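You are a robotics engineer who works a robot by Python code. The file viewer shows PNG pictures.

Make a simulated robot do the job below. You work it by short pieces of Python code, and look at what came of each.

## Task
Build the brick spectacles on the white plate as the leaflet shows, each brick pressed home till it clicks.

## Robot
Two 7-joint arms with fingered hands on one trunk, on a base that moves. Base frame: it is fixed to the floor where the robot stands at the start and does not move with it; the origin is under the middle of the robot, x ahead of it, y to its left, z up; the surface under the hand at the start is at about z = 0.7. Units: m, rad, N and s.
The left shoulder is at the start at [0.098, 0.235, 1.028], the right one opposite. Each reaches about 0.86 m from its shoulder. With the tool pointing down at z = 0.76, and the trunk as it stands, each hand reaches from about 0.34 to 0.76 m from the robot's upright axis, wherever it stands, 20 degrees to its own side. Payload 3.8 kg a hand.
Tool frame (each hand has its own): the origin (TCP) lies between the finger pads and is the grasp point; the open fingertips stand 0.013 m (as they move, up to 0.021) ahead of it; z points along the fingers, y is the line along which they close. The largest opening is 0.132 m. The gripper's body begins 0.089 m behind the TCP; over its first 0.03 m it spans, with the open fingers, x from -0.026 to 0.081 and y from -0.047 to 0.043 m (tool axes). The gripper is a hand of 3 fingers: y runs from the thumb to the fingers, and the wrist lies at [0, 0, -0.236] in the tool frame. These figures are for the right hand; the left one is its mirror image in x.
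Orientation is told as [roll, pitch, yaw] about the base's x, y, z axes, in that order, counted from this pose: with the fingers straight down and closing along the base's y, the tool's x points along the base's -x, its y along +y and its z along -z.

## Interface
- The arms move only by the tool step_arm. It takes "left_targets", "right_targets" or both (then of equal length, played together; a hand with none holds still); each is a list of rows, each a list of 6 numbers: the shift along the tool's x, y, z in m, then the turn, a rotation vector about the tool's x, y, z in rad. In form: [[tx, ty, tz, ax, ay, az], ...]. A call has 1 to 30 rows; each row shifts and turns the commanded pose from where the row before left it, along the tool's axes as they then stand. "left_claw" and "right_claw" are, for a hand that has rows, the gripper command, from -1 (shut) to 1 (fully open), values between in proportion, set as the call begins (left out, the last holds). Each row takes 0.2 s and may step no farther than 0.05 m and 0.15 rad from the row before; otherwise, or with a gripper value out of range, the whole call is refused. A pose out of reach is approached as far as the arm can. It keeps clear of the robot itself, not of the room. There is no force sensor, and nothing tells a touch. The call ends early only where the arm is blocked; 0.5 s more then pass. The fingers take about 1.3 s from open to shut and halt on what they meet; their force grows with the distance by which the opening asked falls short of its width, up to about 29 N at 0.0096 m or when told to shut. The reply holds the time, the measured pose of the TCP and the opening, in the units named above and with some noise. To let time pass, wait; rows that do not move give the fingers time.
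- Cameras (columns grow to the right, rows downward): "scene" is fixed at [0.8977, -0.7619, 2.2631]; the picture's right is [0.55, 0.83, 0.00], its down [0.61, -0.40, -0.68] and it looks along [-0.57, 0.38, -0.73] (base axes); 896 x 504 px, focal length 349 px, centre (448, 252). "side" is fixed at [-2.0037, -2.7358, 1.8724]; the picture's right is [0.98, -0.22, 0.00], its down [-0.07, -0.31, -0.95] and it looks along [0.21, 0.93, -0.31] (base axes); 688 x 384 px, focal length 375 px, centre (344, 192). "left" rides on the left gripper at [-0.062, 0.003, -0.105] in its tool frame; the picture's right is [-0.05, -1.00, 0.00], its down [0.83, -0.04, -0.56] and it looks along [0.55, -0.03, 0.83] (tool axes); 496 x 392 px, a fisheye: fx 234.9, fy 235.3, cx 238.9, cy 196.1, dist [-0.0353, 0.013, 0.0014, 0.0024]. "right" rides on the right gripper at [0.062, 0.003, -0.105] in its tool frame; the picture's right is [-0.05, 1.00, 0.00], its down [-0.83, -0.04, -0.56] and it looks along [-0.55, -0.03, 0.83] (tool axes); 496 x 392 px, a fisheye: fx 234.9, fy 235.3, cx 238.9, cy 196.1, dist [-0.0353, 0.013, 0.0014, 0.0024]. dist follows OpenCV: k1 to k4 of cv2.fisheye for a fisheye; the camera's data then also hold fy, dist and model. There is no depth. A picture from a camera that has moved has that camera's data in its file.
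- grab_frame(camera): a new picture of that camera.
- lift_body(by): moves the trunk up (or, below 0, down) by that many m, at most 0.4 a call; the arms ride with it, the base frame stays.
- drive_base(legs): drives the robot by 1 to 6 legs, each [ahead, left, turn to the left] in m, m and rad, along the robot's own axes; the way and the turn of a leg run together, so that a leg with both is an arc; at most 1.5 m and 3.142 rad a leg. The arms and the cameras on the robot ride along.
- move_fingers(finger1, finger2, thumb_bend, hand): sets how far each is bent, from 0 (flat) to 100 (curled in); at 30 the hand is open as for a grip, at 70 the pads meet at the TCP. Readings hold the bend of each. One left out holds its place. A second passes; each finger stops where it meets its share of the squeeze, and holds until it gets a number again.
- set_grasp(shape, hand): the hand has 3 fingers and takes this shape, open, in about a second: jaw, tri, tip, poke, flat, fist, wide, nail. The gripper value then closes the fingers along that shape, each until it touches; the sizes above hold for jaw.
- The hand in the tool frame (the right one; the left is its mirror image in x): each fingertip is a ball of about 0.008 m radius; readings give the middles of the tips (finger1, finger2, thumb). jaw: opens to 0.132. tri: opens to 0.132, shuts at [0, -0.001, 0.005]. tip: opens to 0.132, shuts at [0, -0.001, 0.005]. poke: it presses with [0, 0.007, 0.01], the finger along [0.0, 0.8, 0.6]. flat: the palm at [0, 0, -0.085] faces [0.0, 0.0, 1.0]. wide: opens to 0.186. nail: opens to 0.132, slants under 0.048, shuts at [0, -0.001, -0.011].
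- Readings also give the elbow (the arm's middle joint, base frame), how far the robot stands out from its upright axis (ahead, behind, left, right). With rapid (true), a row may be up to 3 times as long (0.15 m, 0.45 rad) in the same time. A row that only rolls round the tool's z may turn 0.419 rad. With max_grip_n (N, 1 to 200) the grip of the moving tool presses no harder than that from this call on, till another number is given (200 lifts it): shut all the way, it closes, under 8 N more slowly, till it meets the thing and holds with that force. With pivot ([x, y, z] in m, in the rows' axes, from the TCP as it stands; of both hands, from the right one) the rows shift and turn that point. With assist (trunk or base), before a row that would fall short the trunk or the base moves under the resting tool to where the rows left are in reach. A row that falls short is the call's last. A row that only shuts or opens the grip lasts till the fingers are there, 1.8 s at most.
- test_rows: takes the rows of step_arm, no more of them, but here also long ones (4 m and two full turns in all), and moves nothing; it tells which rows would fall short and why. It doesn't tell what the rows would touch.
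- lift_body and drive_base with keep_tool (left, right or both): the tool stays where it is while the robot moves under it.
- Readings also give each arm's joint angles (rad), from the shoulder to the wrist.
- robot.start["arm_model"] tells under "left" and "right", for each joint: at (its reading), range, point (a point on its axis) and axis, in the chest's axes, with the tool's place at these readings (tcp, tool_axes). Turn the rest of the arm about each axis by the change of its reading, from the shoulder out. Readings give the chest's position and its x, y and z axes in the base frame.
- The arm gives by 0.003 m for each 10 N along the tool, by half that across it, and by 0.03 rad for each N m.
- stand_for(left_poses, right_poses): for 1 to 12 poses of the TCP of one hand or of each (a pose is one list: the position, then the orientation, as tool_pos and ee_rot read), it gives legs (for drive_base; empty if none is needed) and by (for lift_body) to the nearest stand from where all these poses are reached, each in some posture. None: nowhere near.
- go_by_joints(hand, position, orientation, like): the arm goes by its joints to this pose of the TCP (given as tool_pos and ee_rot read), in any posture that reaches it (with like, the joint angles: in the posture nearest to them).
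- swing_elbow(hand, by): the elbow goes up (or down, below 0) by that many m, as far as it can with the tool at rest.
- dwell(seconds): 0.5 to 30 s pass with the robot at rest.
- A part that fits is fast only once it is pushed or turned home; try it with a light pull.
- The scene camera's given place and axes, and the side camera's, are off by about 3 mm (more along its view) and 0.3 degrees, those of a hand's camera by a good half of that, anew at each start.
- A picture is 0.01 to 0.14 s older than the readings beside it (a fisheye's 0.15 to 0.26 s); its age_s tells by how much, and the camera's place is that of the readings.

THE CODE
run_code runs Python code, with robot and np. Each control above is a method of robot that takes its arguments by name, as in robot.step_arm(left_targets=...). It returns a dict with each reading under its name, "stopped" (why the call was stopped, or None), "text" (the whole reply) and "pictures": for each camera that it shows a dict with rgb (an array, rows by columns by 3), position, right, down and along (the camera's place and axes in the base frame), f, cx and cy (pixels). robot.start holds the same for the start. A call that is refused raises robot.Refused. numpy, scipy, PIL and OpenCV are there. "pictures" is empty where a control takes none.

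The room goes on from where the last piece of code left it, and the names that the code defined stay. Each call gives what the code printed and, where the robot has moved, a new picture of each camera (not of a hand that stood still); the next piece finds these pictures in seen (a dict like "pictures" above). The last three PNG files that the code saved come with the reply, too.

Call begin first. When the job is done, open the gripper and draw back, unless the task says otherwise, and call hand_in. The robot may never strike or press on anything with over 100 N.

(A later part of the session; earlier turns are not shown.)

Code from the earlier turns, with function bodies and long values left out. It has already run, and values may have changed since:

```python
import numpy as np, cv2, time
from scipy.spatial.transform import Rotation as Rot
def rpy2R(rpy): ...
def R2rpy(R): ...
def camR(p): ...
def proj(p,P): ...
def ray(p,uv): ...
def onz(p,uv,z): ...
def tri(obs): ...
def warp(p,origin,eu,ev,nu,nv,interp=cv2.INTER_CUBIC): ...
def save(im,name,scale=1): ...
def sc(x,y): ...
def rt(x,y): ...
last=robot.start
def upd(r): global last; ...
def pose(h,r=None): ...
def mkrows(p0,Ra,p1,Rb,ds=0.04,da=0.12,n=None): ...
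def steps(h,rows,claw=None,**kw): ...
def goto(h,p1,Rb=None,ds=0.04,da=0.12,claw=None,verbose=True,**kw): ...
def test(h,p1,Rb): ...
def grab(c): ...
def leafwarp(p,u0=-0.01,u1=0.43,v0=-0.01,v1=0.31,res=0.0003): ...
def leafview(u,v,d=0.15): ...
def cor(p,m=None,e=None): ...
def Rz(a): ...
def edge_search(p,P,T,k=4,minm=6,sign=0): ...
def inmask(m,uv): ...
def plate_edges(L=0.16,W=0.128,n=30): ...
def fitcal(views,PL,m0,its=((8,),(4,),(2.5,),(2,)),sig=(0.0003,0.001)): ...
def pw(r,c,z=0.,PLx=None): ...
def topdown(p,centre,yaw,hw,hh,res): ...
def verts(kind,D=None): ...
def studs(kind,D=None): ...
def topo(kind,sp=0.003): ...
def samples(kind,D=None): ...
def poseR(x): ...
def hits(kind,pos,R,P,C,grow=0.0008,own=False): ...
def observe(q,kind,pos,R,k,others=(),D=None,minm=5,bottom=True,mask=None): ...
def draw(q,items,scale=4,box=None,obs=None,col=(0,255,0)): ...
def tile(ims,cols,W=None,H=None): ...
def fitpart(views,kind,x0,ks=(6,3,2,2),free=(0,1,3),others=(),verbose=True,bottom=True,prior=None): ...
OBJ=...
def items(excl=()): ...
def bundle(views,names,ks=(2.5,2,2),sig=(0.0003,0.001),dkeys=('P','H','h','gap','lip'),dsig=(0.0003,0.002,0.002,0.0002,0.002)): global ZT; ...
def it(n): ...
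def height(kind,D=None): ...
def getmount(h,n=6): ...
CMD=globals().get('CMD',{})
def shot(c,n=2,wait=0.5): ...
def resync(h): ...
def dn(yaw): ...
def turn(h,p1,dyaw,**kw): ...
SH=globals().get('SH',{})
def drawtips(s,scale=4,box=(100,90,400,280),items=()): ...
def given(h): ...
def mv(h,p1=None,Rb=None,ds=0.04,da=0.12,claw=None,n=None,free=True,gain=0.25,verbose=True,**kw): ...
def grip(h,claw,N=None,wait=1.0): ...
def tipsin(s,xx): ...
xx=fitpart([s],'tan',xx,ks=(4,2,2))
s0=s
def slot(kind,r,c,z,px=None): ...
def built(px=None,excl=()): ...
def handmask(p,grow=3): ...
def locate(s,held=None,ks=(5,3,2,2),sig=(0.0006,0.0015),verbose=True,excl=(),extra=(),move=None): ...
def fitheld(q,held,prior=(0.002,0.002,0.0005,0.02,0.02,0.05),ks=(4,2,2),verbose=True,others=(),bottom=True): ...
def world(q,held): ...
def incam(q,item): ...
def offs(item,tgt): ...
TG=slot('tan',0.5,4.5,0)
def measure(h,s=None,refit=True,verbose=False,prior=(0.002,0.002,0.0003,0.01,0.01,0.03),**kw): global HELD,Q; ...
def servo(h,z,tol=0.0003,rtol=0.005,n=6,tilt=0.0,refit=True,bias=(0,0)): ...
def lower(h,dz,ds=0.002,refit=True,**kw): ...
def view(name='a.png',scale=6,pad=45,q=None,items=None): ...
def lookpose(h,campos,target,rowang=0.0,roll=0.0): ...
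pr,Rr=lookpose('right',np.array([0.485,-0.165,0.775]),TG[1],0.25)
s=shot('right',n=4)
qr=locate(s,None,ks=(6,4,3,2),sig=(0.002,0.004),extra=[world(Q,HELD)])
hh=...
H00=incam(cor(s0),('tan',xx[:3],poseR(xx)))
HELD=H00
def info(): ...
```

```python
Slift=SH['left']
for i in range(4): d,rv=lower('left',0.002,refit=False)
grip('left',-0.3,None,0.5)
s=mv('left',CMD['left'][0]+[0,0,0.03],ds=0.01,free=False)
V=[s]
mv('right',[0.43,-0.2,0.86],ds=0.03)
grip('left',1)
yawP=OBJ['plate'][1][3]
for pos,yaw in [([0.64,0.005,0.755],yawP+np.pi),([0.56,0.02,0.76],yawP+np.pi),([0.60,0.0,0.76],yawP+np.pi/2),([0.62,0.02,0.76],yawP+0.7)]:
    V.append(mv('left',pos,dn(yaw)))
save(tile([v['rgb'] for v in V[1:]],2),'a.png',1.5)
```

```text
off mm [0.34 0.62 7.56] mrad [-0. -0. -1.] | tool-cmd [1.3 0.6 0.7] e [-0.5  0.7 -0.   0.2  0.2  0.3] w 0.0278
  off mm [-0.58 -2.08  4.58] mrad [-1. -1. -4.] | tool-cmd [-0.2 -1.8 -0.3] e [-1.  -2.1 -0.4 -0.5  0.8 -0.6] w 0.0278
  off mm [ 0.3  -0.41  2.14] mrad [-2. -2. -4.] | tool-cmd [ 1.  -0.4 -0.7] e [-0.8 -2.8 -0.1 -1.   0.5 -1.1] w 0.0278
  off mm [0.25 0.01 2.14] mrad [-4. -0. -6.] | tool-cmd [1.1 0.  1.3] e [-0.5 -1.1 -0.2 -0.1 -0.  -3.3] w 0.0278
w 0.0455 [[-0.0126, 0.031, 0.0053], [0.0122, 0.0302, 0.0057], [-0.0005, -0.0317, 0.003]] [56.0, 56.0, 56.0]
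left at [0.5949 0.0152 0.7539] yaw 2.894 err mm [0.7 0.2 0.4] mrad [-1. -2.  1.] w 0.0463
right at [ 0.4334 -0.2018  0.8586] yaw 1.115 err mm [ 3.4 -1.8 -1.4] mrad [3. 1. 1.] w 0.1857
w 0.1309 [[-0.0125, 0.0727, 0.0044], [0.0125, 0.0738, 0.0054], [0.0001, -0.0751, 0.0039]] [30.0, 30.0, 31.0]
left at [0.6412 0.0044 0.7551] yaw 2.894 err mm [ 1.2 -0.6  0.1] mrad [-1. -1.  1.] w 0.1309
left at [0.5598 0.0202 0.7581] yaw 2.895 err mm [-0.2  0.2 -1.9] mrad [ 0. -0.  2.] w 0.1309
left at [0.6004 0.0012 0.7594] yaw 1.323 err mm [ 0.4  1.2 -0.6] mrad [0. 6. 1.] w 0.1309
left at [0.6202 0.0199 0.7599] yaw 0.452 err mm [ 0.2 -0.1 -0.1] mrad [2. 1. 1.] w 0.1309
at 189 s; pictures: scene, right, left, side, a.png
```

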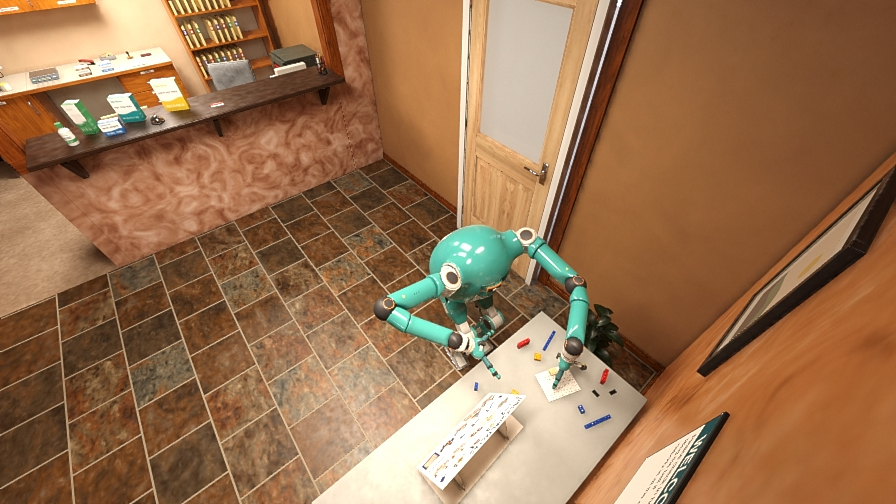

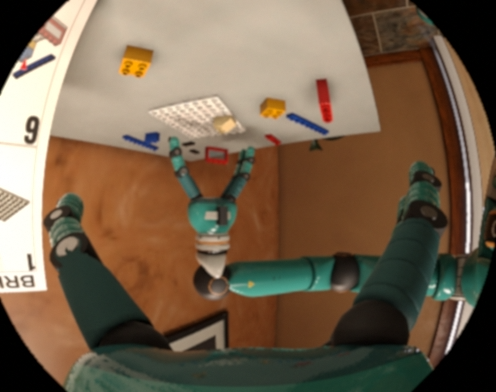

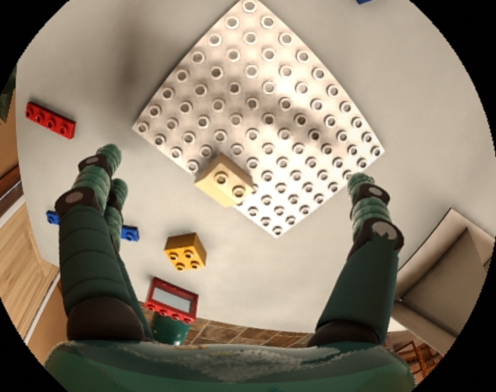

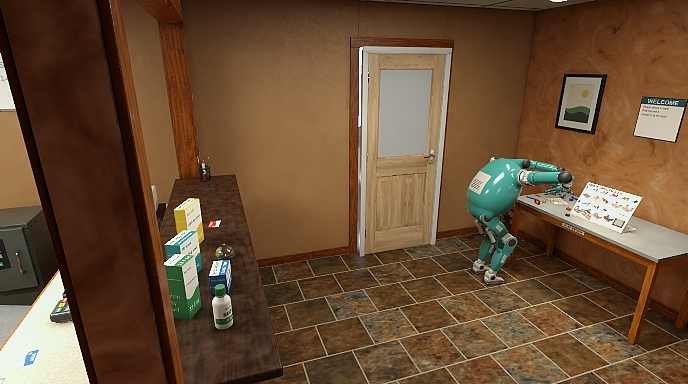

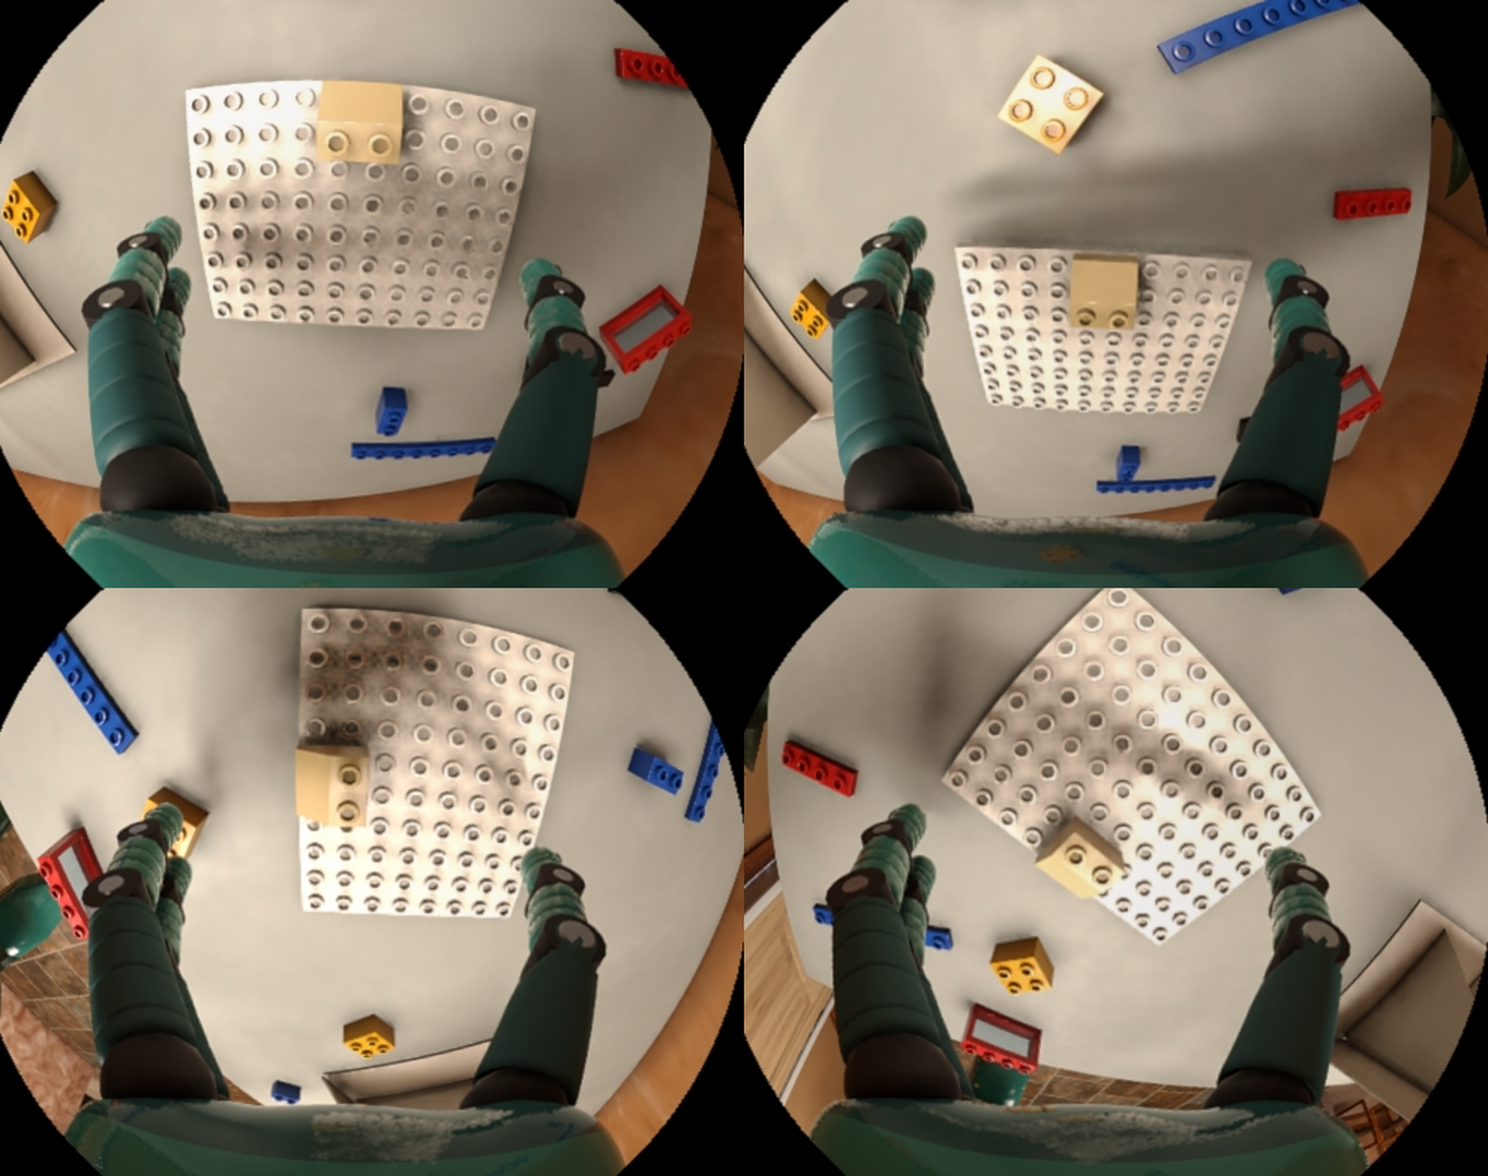

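```python
def replate(views):
    # plate pose from several views (readings trusted on average)
    x=OBJ['plate'][1].copy(); ds=[]
    for v in views:
        q=locate(v,None,ks=(6,4,2,2),move=0.004,verbose=False); q0=cor(v)
        # transform taking the located camera to the read camera, applied to the plate
        Rd=camR(q0)@camR(q).T; p=q0['position']+Rd@(x[:3]-q['position']); a=x[3]+Rot.from_matrix(Rd).as_rotvec()[2]
        ds.append(np.r_[p,a])
    ds=np.array(ds); m=ds.mean(0); print('plate moved mm/mrad',((m-x)*1000).round(1),'scatter',(ds.std(0)*1000).round(1))
    OBJ['plate'][1]=np.r_[m[:2],x[2],m[3]]
def seat(views,kind,r,c,z,name=None,free=(0,1,2,3,4,5),fn='a.png',scale=6,cols=None):
    qs=[]; T=slot(kind,r,c,z); ex=[name] if name else []
    for v in views: qs.append(locate(v,None,ks=(4,2,2),extra=[T],excl=ex,verbose=False))
    x0=np.r_[T[1],OBJ['plate'][1][3],0,0]
    x=fitpart(qs,kind,x0,ks=(4,3,2,2),free=free,others=[b for b in built(excl=ex)[1:]],bottom=False,verbose=False)
    d,rv=offs((kind,x[:3],poseR(x)),T); print(name or kind,'seat off mm',(d*1000).round(2),'mrad',(rv*1000).round(0))
    if fn:
        ims=[draw(q,[T],scale) for q in qs]; save(tile(ims,cols or min(3,len(ims))),fn)
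    return d,rv,qs
replate(V[1:])
d,rv,qs=seat(V[1:],'tan',0.5,4.5,0,scale=8,cols=2)
```

```text
plate moved mm/mrad [-0.2  0.7 -0.  -0.3] scatter [0.3 0.6 0.3 0.8]
tan seat off mm [0.17 0.09 2.69] mrad [24. 17.  0.]
at 189 s; pictures: a.png
```

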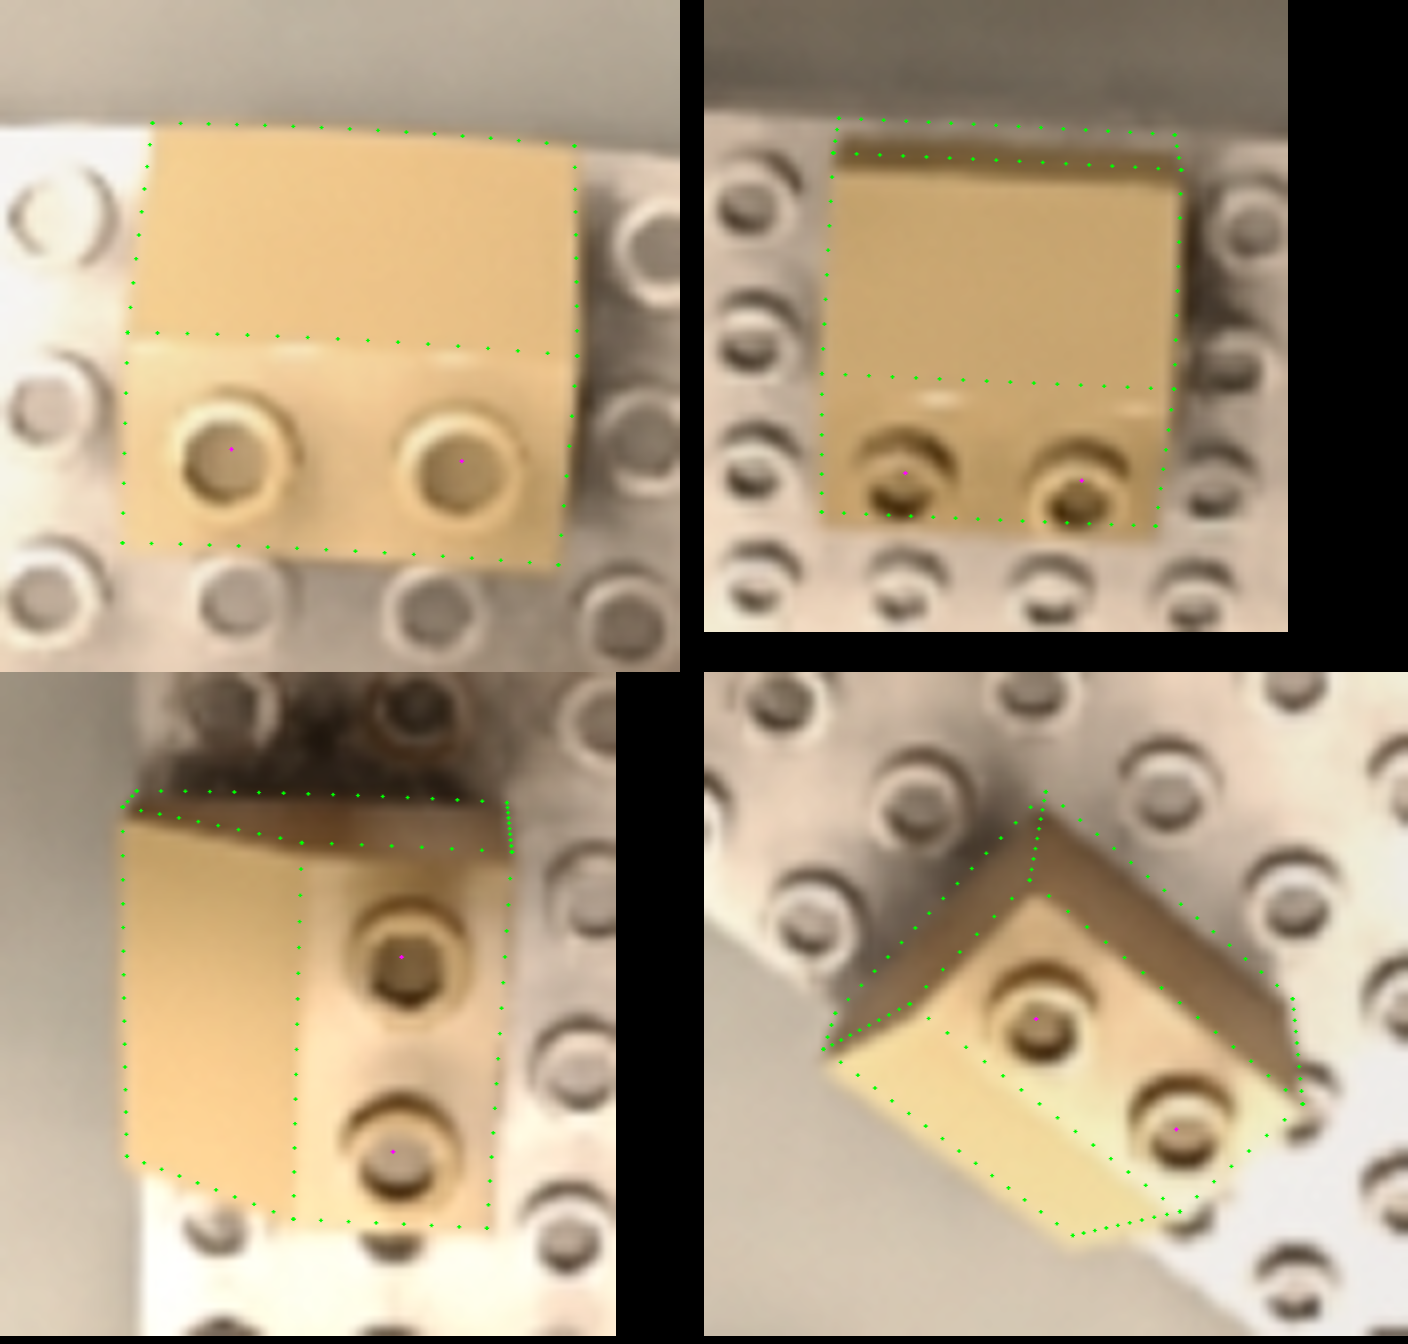

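```python
TG=slot('tan',0.5,4.5,0); yawP=OBJ['plate'][1][3]
grip('left',-1,200,0.5)
pp=TG[1]+TG[2]@[0.004,0,0]
ztop=TG[1][2]+0.0192+0.0036
s=mv('left',[pp[0],pp[1],0.76],dn(yawP+np.pi/2))
s=mv('left',[pp[0],pp[1],ztop+0.011+0.008],ds=0.01)
def tstate(h,s=None,ref=None,**kw):
    global Q
    s=s or shot(h); Q=q=locate(s,None,verbose=False,**kw)
    tips=(q['tp']+s['tips']@q['tR'].T-TG[1])@TG[2]
    df=q['tp']-CMD[h][0]
    print('  tcp',((q['tp']-TG[1])@TG[2]*1000).round(1),'give',(df*1000).round(1),'tips',(tips*1000).round(0).tolist(),'e',(q['e']*1000).round(1))
    return q,df
q,df=tstate('left',s,extra=[TG])
save(drawtips(s,items=[TG]),'a.png')
```

```text
w 0.0001 [[-0.012, 0.0003, 0.004], [0.0121, -0.0001, 0.0027], [0.0002, -0.001, 0.001]] [73.0, 73.0, 72.0]
left at [0.5976 0.0163 0.7602] yaw 1.321 err mm [0.8 0.4 0.2] mrad [ 1. -3. -0.] w 0.0001
left at [0.596  0.0148 0.7459] yaw 1.32 err mm [-0.8 -1.1 -1.5] mrad [ 1. -2. -2.] w 0.0001
  tcp [ 3.6 -0.2 41.2] give [-0.3  0.1 -0.2] tips [[3.0, 12.0, 37.0], [2.0, -12.0, 37.0], [5.0, -0.0, 40.0]] e [ 0.1  1.2  1.4 -0.2 -0.5  1.8]
at 200 s; pictures: scene, left, side, a.png
```

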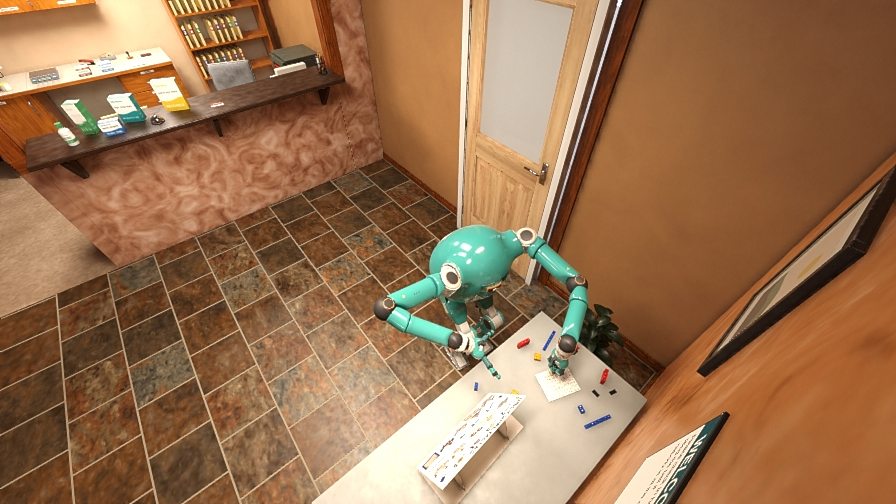

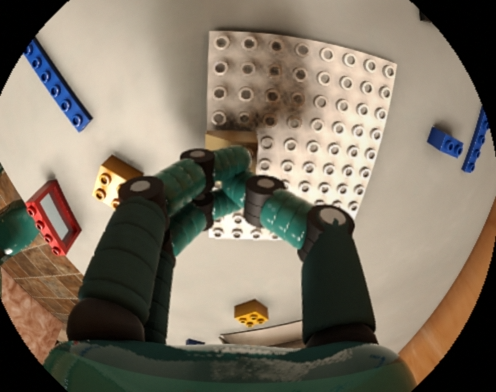

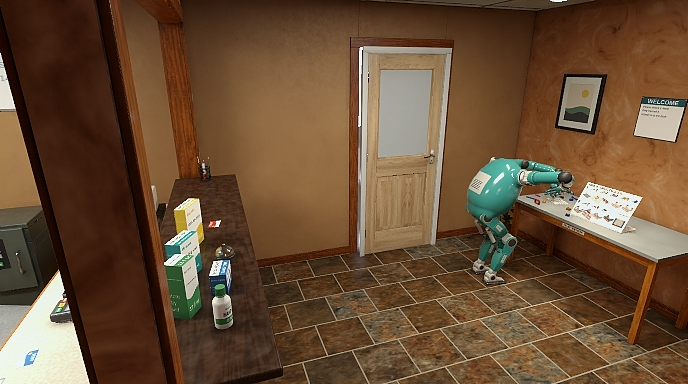

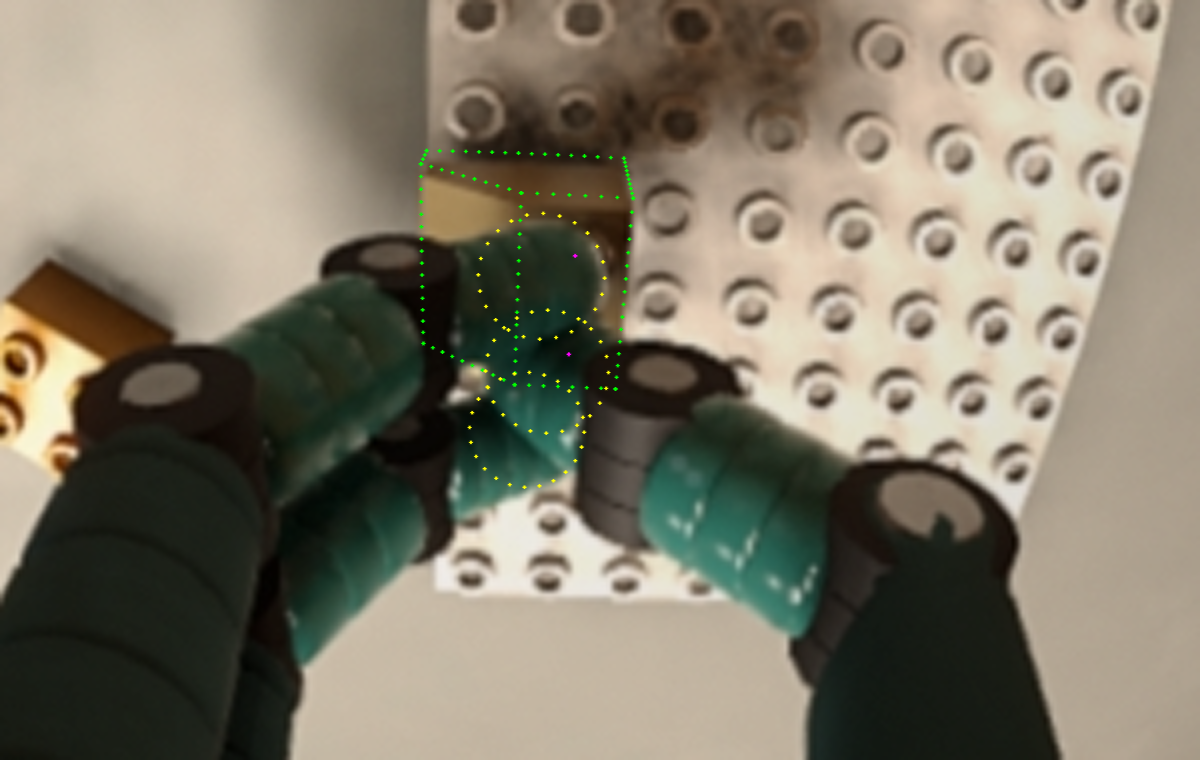

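```python
def press(h,n,dz=0.002,maxgive=0.012,**kw):
    for i in range(n):
        s=mv(h,CMD[h][0]-[0,0,dz],ds=0.002,free=False,verbose=False)
        q,df=tstate(h,s,**kw)
        if df[2]>maxgive: break
    return s
s=press('left',12,extra=[TG])
save(drawtips(s,items=[TG]),'a.png')
```

```text
tcp [ 3.6 -0.3 39.5] give [-0.3  0.   0.1] tips [[3.0, 12.0, 36.0], [2.0, -12.0, 35.0], [5.0, -1.0, 39.0]] e [-0.1  0.7  0.2  0.1 -0.1  1.1]
  tcp [ 3.6 -0.3 39.1] give [-0.3  0.1  1.6] tips [[3.0, 12.0, 36.0], [2.0, -12.0, 35.0], [5.0, -0.0, 38.0]] e [-0.1  0.7  0.3  0.  -0.1  0.8]
  tcp [ 4.  -0.2 38.2] give [0.2 0.  2.7] tips [[4.0, 12.0, 36.0], [4.0, -12.0, 35.0], [5.0, 0.0, 37.0]] e [ 0.1  0.1  0.9 -0.4 -0.3  2.4]
  tcp [ 4.2 -0.4 37.5] give [ 0.3 -0.2  4.1] tips [[4.0, 12.0, 35.0], [5.0, -12.0, 34.0], [6.0, 0.0, 37.0]] e [-0.1  0.9  0.3  0.2 -0.2  1.3]
  tcp [ 4.  -0.4 36.6] give [ 0.1 -0.1  5.2] tips [[5.0, 12.0, 34.0], [4.0, -12.0, 33.0], [5.0, 0.0, 36.0]] e [-1.2  0.2  0.9 -0.3 -0.   0.7]
  tcp [ 4.2 -0.3 36.3] give [ 0.3 -0.   6.8] tips [[6.0, 12.0, 34.0], [5.0, -12.0, 35.0], [4.0, -1.0, 34.0]] e [-1.2  0.2  0.8 -0.2 -0.1  0.2]
  tcp [ 3.6 -0.3 35.8] give [-0.3  0.1  8.4] tips [[6.0, 12.0, 34.0], [5.0, -12.0, 34.0], [3.0, -1.0, 34.0]] e [-0.2  0.1  0.3 -0.1 -0.1  0.1]
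  tcp [ 3.6 -0.5 35.3] give [-0.4 -0.1  9.9] tips [[6.0, 11.0, 34.0], [6.0, -13.0, 34.0], [3.0, -1.0, 35.0]] e [-0.4  0.1  0.3 -0.1  0.1  0.2]
  tcp [ 3.8 -0.6 34.8] give [-0.1 -0.3 11.4] tips [[7.0, 12.0, 33.0], [6.0, -13.0, 34.0], [3.0, -1.0, 35.0]] e [ 0.4  0.5 -0.5  0.3  0.2 -1.1]
  tcp [ 3.9 -0.7 34. ] give [-0.1 -0.4 12.6] tips [[8.0, 11.0, 35.0], [7.0, -12.0, 35.0], [3.0, -1.0, 35.0]] e [-1.6  0.7 -0.5  0.4  0.4 -0.8]
at 215 s; pictures: scene, left, side, a.png
```

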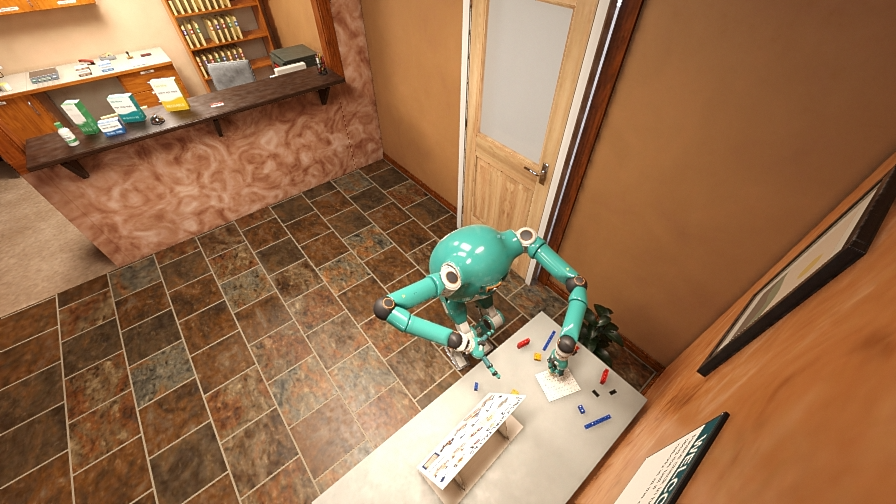

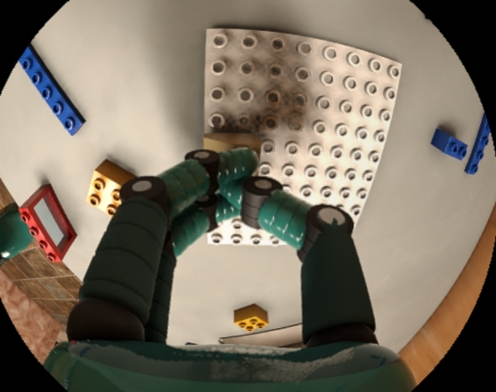

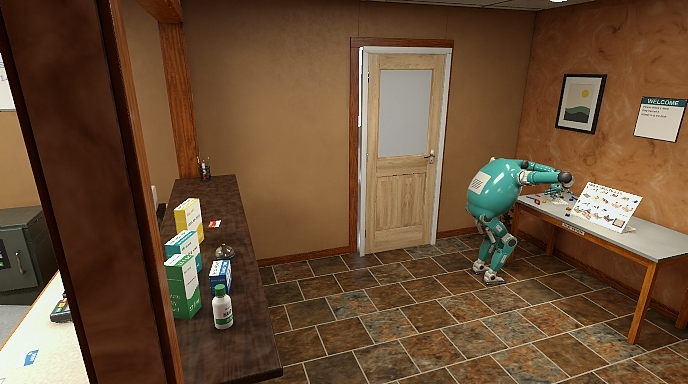

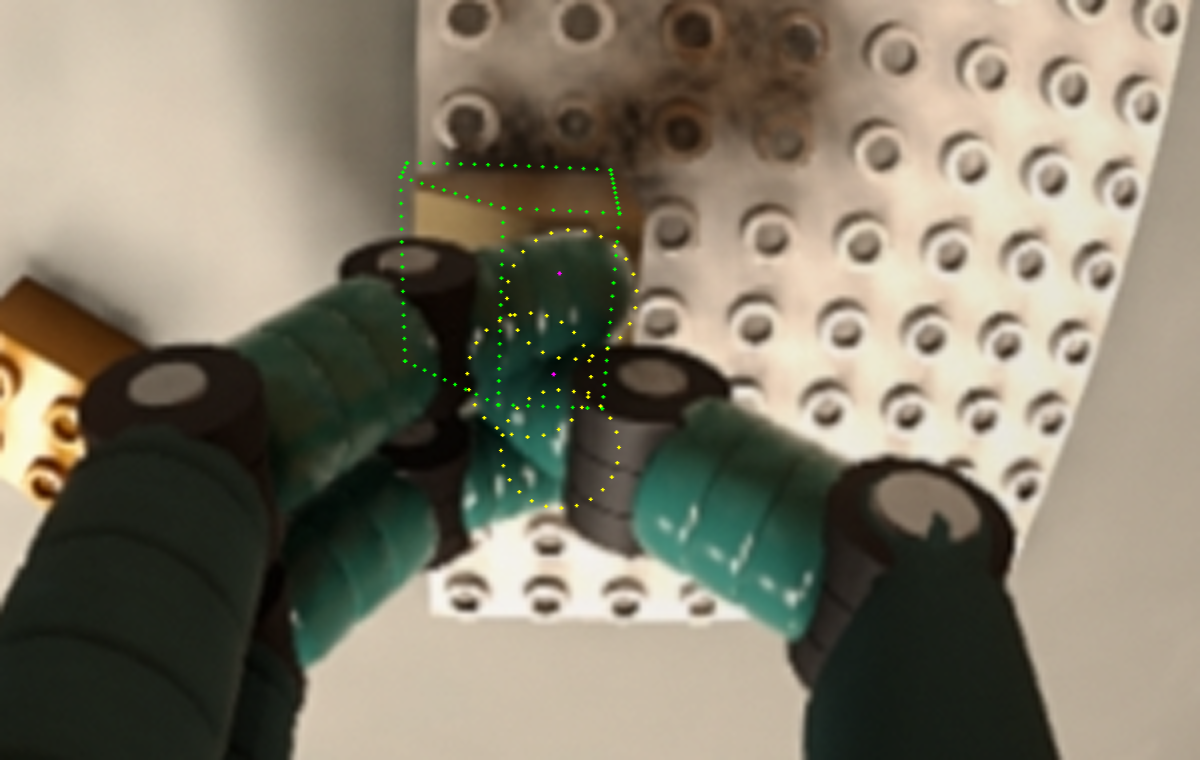

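```python
ims=[draw(Q,[],10,(190,115,280,185)),draw(Q,[TG],10,(190,115,280,185))]
s=mv('left',CMD['left'][0]+[0,0,0.012],ds=0.003,free=False); q,df=tstate('left',s,extra=[TG]); ims+= [draw(Q,[],10,(190,115,280,185))]
s=mv('left',CMD['left'][0]+[0,0,0.012],ds=0.003,free=False); q,df=tstate('left',s,extra=[TG]); ims+= [draw(Q,[TG],10,(190,115,280,185))]
save(tile(ims,2),'b.png',0.8)
grip('left',0.3)
V=[shot('left')]
for pos,yaw in [([0.56,0.02,0.755],yawP+np.pi-0.4),([0.61,0.03,0.755],yawP+0.7)]:
    V.append(mv('left',pos,dn(yaw)))
d,rv,qs=seat(V,'tan',0.5,4.5,0,scale=7,cols=3)
```

```text
left at [0.5972 0.0156 0.7408] yaw 1.32 err mm [ 0.6 -0.1  1.7] mrad [ 1. -1. -2.] w 0.0001
  tcp [ 4.1  0.1 35.3] give [0.3 0.4 1.9] tips [[6.0, 12.0, 34.0], [7.0, -12.0, 34.0], [3.0, -0.0, 36.0]] e [-0.2  0.2  0.   0.3 -0.1  0.8]
left at [0.5972 0.0153 0.7515] yaw 1.32 err mm [ 0.6 -0.4  0.5] mrad [ 2. -1. -1.] w 0.0001
  tcp [ 3.9  0.2 46.3] give [0.1 0.5 0.8] tips [[6.0, 13.0, 45.0], [7.0, -12.0, 45.0], [3.0, -0.0, 47.0]] e [-0.4  1.1  0.2  0.3 -0.2  0.2]
w 0.0848 [[-0.0113, 0.0511, 0.0046], [0.0119, 0.0506, 0.0058], [-0.0004, -0.0516, 0.0048]] [44.0, 44.0, 45.0]
left at [0.5594 0.021  0.7554] yaw 2.494 err mm [-0.6  1.   0.4] mrad [-1. -1.  2.] w 0.0848
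left at [0.6085 0.0295 0.7573] yaw 0.45 err mm [-1.5 -0.5  2.3] mrad [-4.  0. -1.] w 0.0848
tan seat off mm [-0.17  0.29  1.93] mrad [ 22. 131.   1.]
at 228 s; pictures: scene, left, side, b.png, a.png
```

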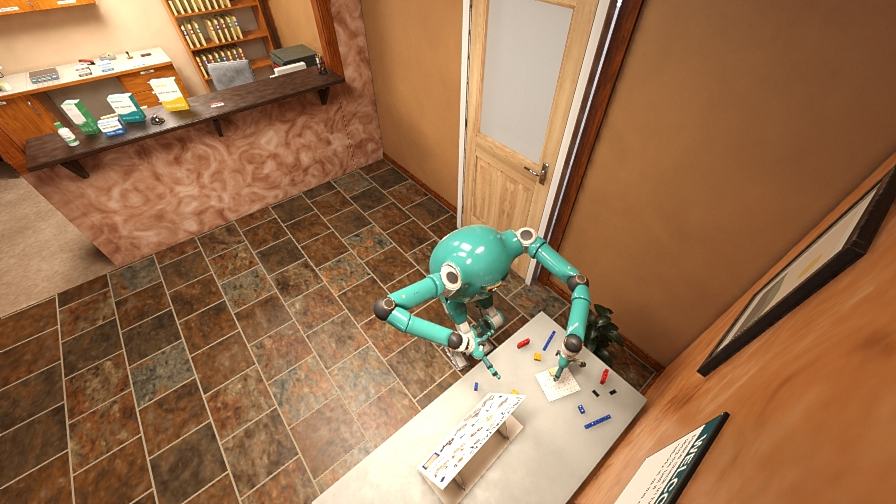

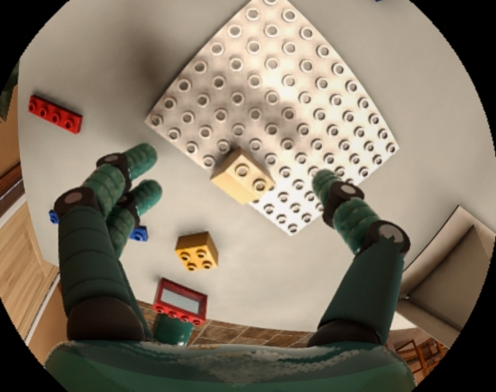

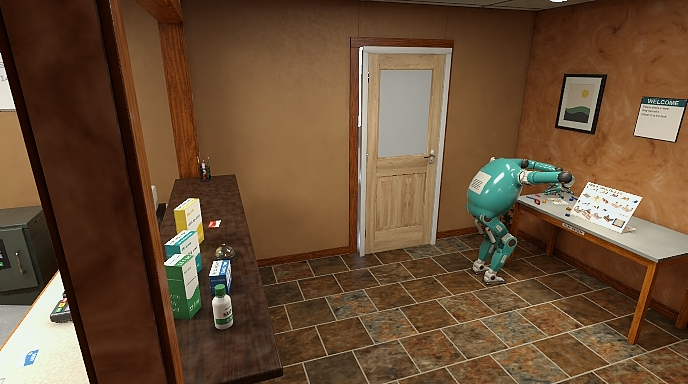

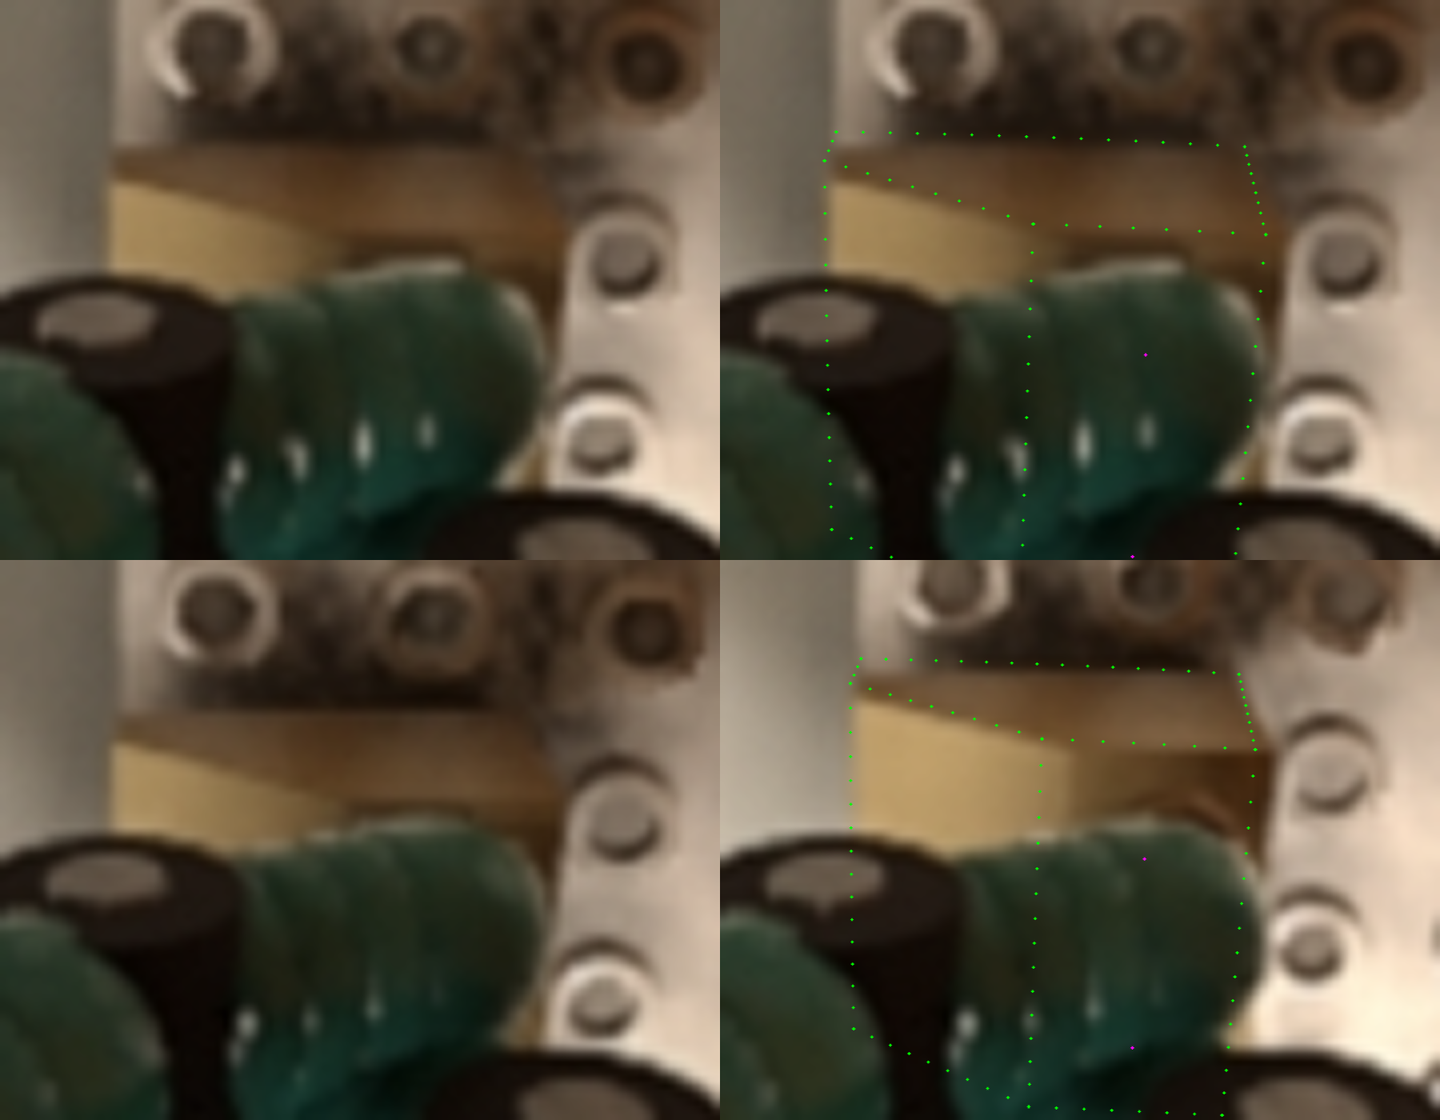

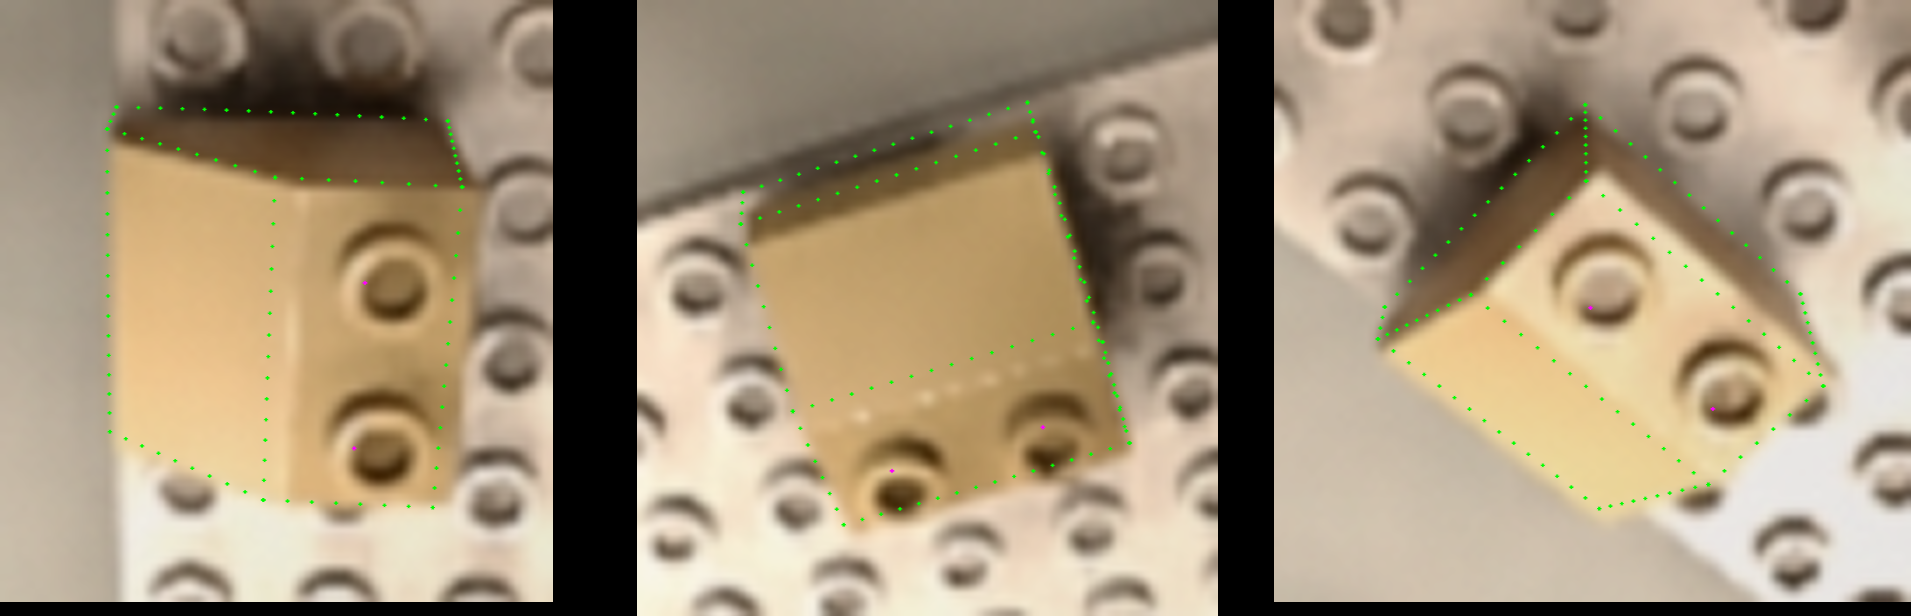

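```python
TT=('tan',TG[1]+TG[2]@d,TG[2]@Rot.from_rotvec(rv).as_matrix())
grip('left',-1,200,0.5)
pp=TG[1]+TG[2]@[-0.0085,0,0]
s=mv('left',[pp[0],pp[1],0.755],dn(yawP+np.pi/2))
s=mv('left',[pp[0],pp[1],TG[1][2]+0.034],ds=0.01)
q,df=tstate('left',s,extra=[TT])
ims=[]
def press(h,n,dz=0.002,maxgive=0.012,side=0.0,box=None,**kw):
    global ims
    df=np.zeros(3)
    for i in range(n):
        p,R=CMD[h]; lat=R[:,1]*side*dz if df[2]>0.0015 else 0
        s=mv(h,p-[0,0,dz]+lat,ds=0.003,free=False,verbose=False)
        q,df=tstate(h,s,**kw)
        if box: ims.append(draw(q,[TG],4,box))
        if df[2]>maxgive: break
    return s
s=press('left',12,maxgive=0.009,side=0.2,box=(190,115,290,195),extra=[TT])
save(tile(ims,4),'a.png')
```

```text
w 0.0 [[-0.0117, -0.0001, 0.0023], [0.0114, -0.0006, 0.0027], [0.0002, -0.0005, 0.001]] [73.0, 74.0, 73.0]
left at [0.584  0.0176 0.7551] yaw 1.32 err mm [-0.7 -1.5  0.1] mrad [-1. -0. -2.] w 0.0
left at [0.5851 0.0192 0.7383] yaw 1.32 err mm [ 0.4  0.2 -1.3] mrad [-1.  0. -1.] w 0.0
  tcp [-8.6 -0.2 32.8] give [-0.3 -0.2 -0.9] tips [[-9.0, 12.0, 30.0], [-8.0, -12.0, 30.0], [-8.0, -0.0, 32.0]] e [-0.6 -0.5 -0.1 -0.   0.2 -1.2]
  tcp [-8.6 -0.  31.2] give [-0.2 -0.  -0.5] tips [[-8.0, 12.0, 29.0], [-8.0, -11.0, 28.0], [-8.0, -0.0, 30.0]] e [-0.3  0.1 -0.4  0.3  0.2 -0.4]
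  tcp [-9.6  0.2 30.1] give [-1.1  0.4  0.4] tips [[-10.0, 12.0, 28.0], [-9.0, -11.0, 27.0], [-9.0, 0.0, 29.0]] e [-0.5  0.4 -0.7  0.5  0.5 -0.5]
  tcp [-9.3  1.2 28.4] give [-0.6  1.3  0.8] tips [[-11.0, 13.0, 25.0], [-9.0, -11.0, 24.0], [-8.0, 1.0, 28.0]] e [ 0.2 -0.3  0.1 -0.1 -0.  -0.6]
  tcp [-10.2   0.9  27.8] give [-1.5  1.3  2.1] tips [[-14.0, 13.0, 23.0], [-13.0, -12.0, 22.0], [-9.0, 1.0, 26.0]] e [-2.2  1.7 -0.   0.5  0.5 -0.4]
  tcp [-10.7   0.9  26.7] give [-1.6  1.3  3. ] tips [[-14.0, 13.0, 22.0], [-14.0, -11.0, 22.0], [-10.0, 1.0, 25.0]] e [-1.6  1.   0.7 -0.  -0.1 -1. ]
  tcp [-11.8   0.9  25.3] give [-2.2  1.4  3.6] tips [[-14.0, 14.0, 20.0], [-14.0, -11.0, 19.0], [-11.0, 1.0, 23.0]] e [-1.5  1.3  0.8 -0.1 -0.1  2.7]
  tcp [-12.9   0.5  23.9] give [-3.1  1.2  4.3] tips [[-16.0, 12.0, 19.0], [-16.0, -12.0, 18.0], [-12.0, 1.0, 22.0]] e [-2.5  1.5 -0.2  0.3  0.6  0.5]
  tcp [-13.5   0.3  23.2] give [-3.3  1.1  5.5] tips [[-16.0, 12.0, 18.0], [-16.0, -12.0, 17.0], [-13.0, 1.0, 21.0]] e [-2.8  2.4 -0.3  0.8  0.7  0.1]
  tcp [-14.2   0.2  22.6] give [-3.6  1.1  6.9] tips [[-16.0, 12.0, 17.0], [-17.0, -12.0, 17.0], [-14.0, 0.0, 21.0]] e [-3.1  1.   0.7 -0.2  0.3  0. ]
  tcp [-6.7  1.2 15.1] give [4.3 0.  1.4] tips [[-9.0, 14.0, 11.0], [-9.0, -11.0, 9.0], [-6.0, 1.0, 13.0]] e [ 2.1 -0.1  0.5 -0.4 -0.7  1.5]
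  tcp [-9.7  0.5 12.9] give [1.2 0.2 1.2] tips [[-12.0, 13.0, 9.0], [-12.0, -12.0, 8.0], [-8.0, 0.0, 11.0]] e [ 0.6  0.4 -0.3  0.4 -0.2  2.1]
  tcp [-8.8  0.6 10.1] give [2.1 0.  0.4] tips [[-10.0, 13.0, 6.0], [-9.0, -11.0, 6.0], [-9.0, 1.0, 9.0]] e [ 1.8  0.2  0.2  0.1 -0.7  3.2]
at 251 s; pictures: scene, left, side, a.png
```

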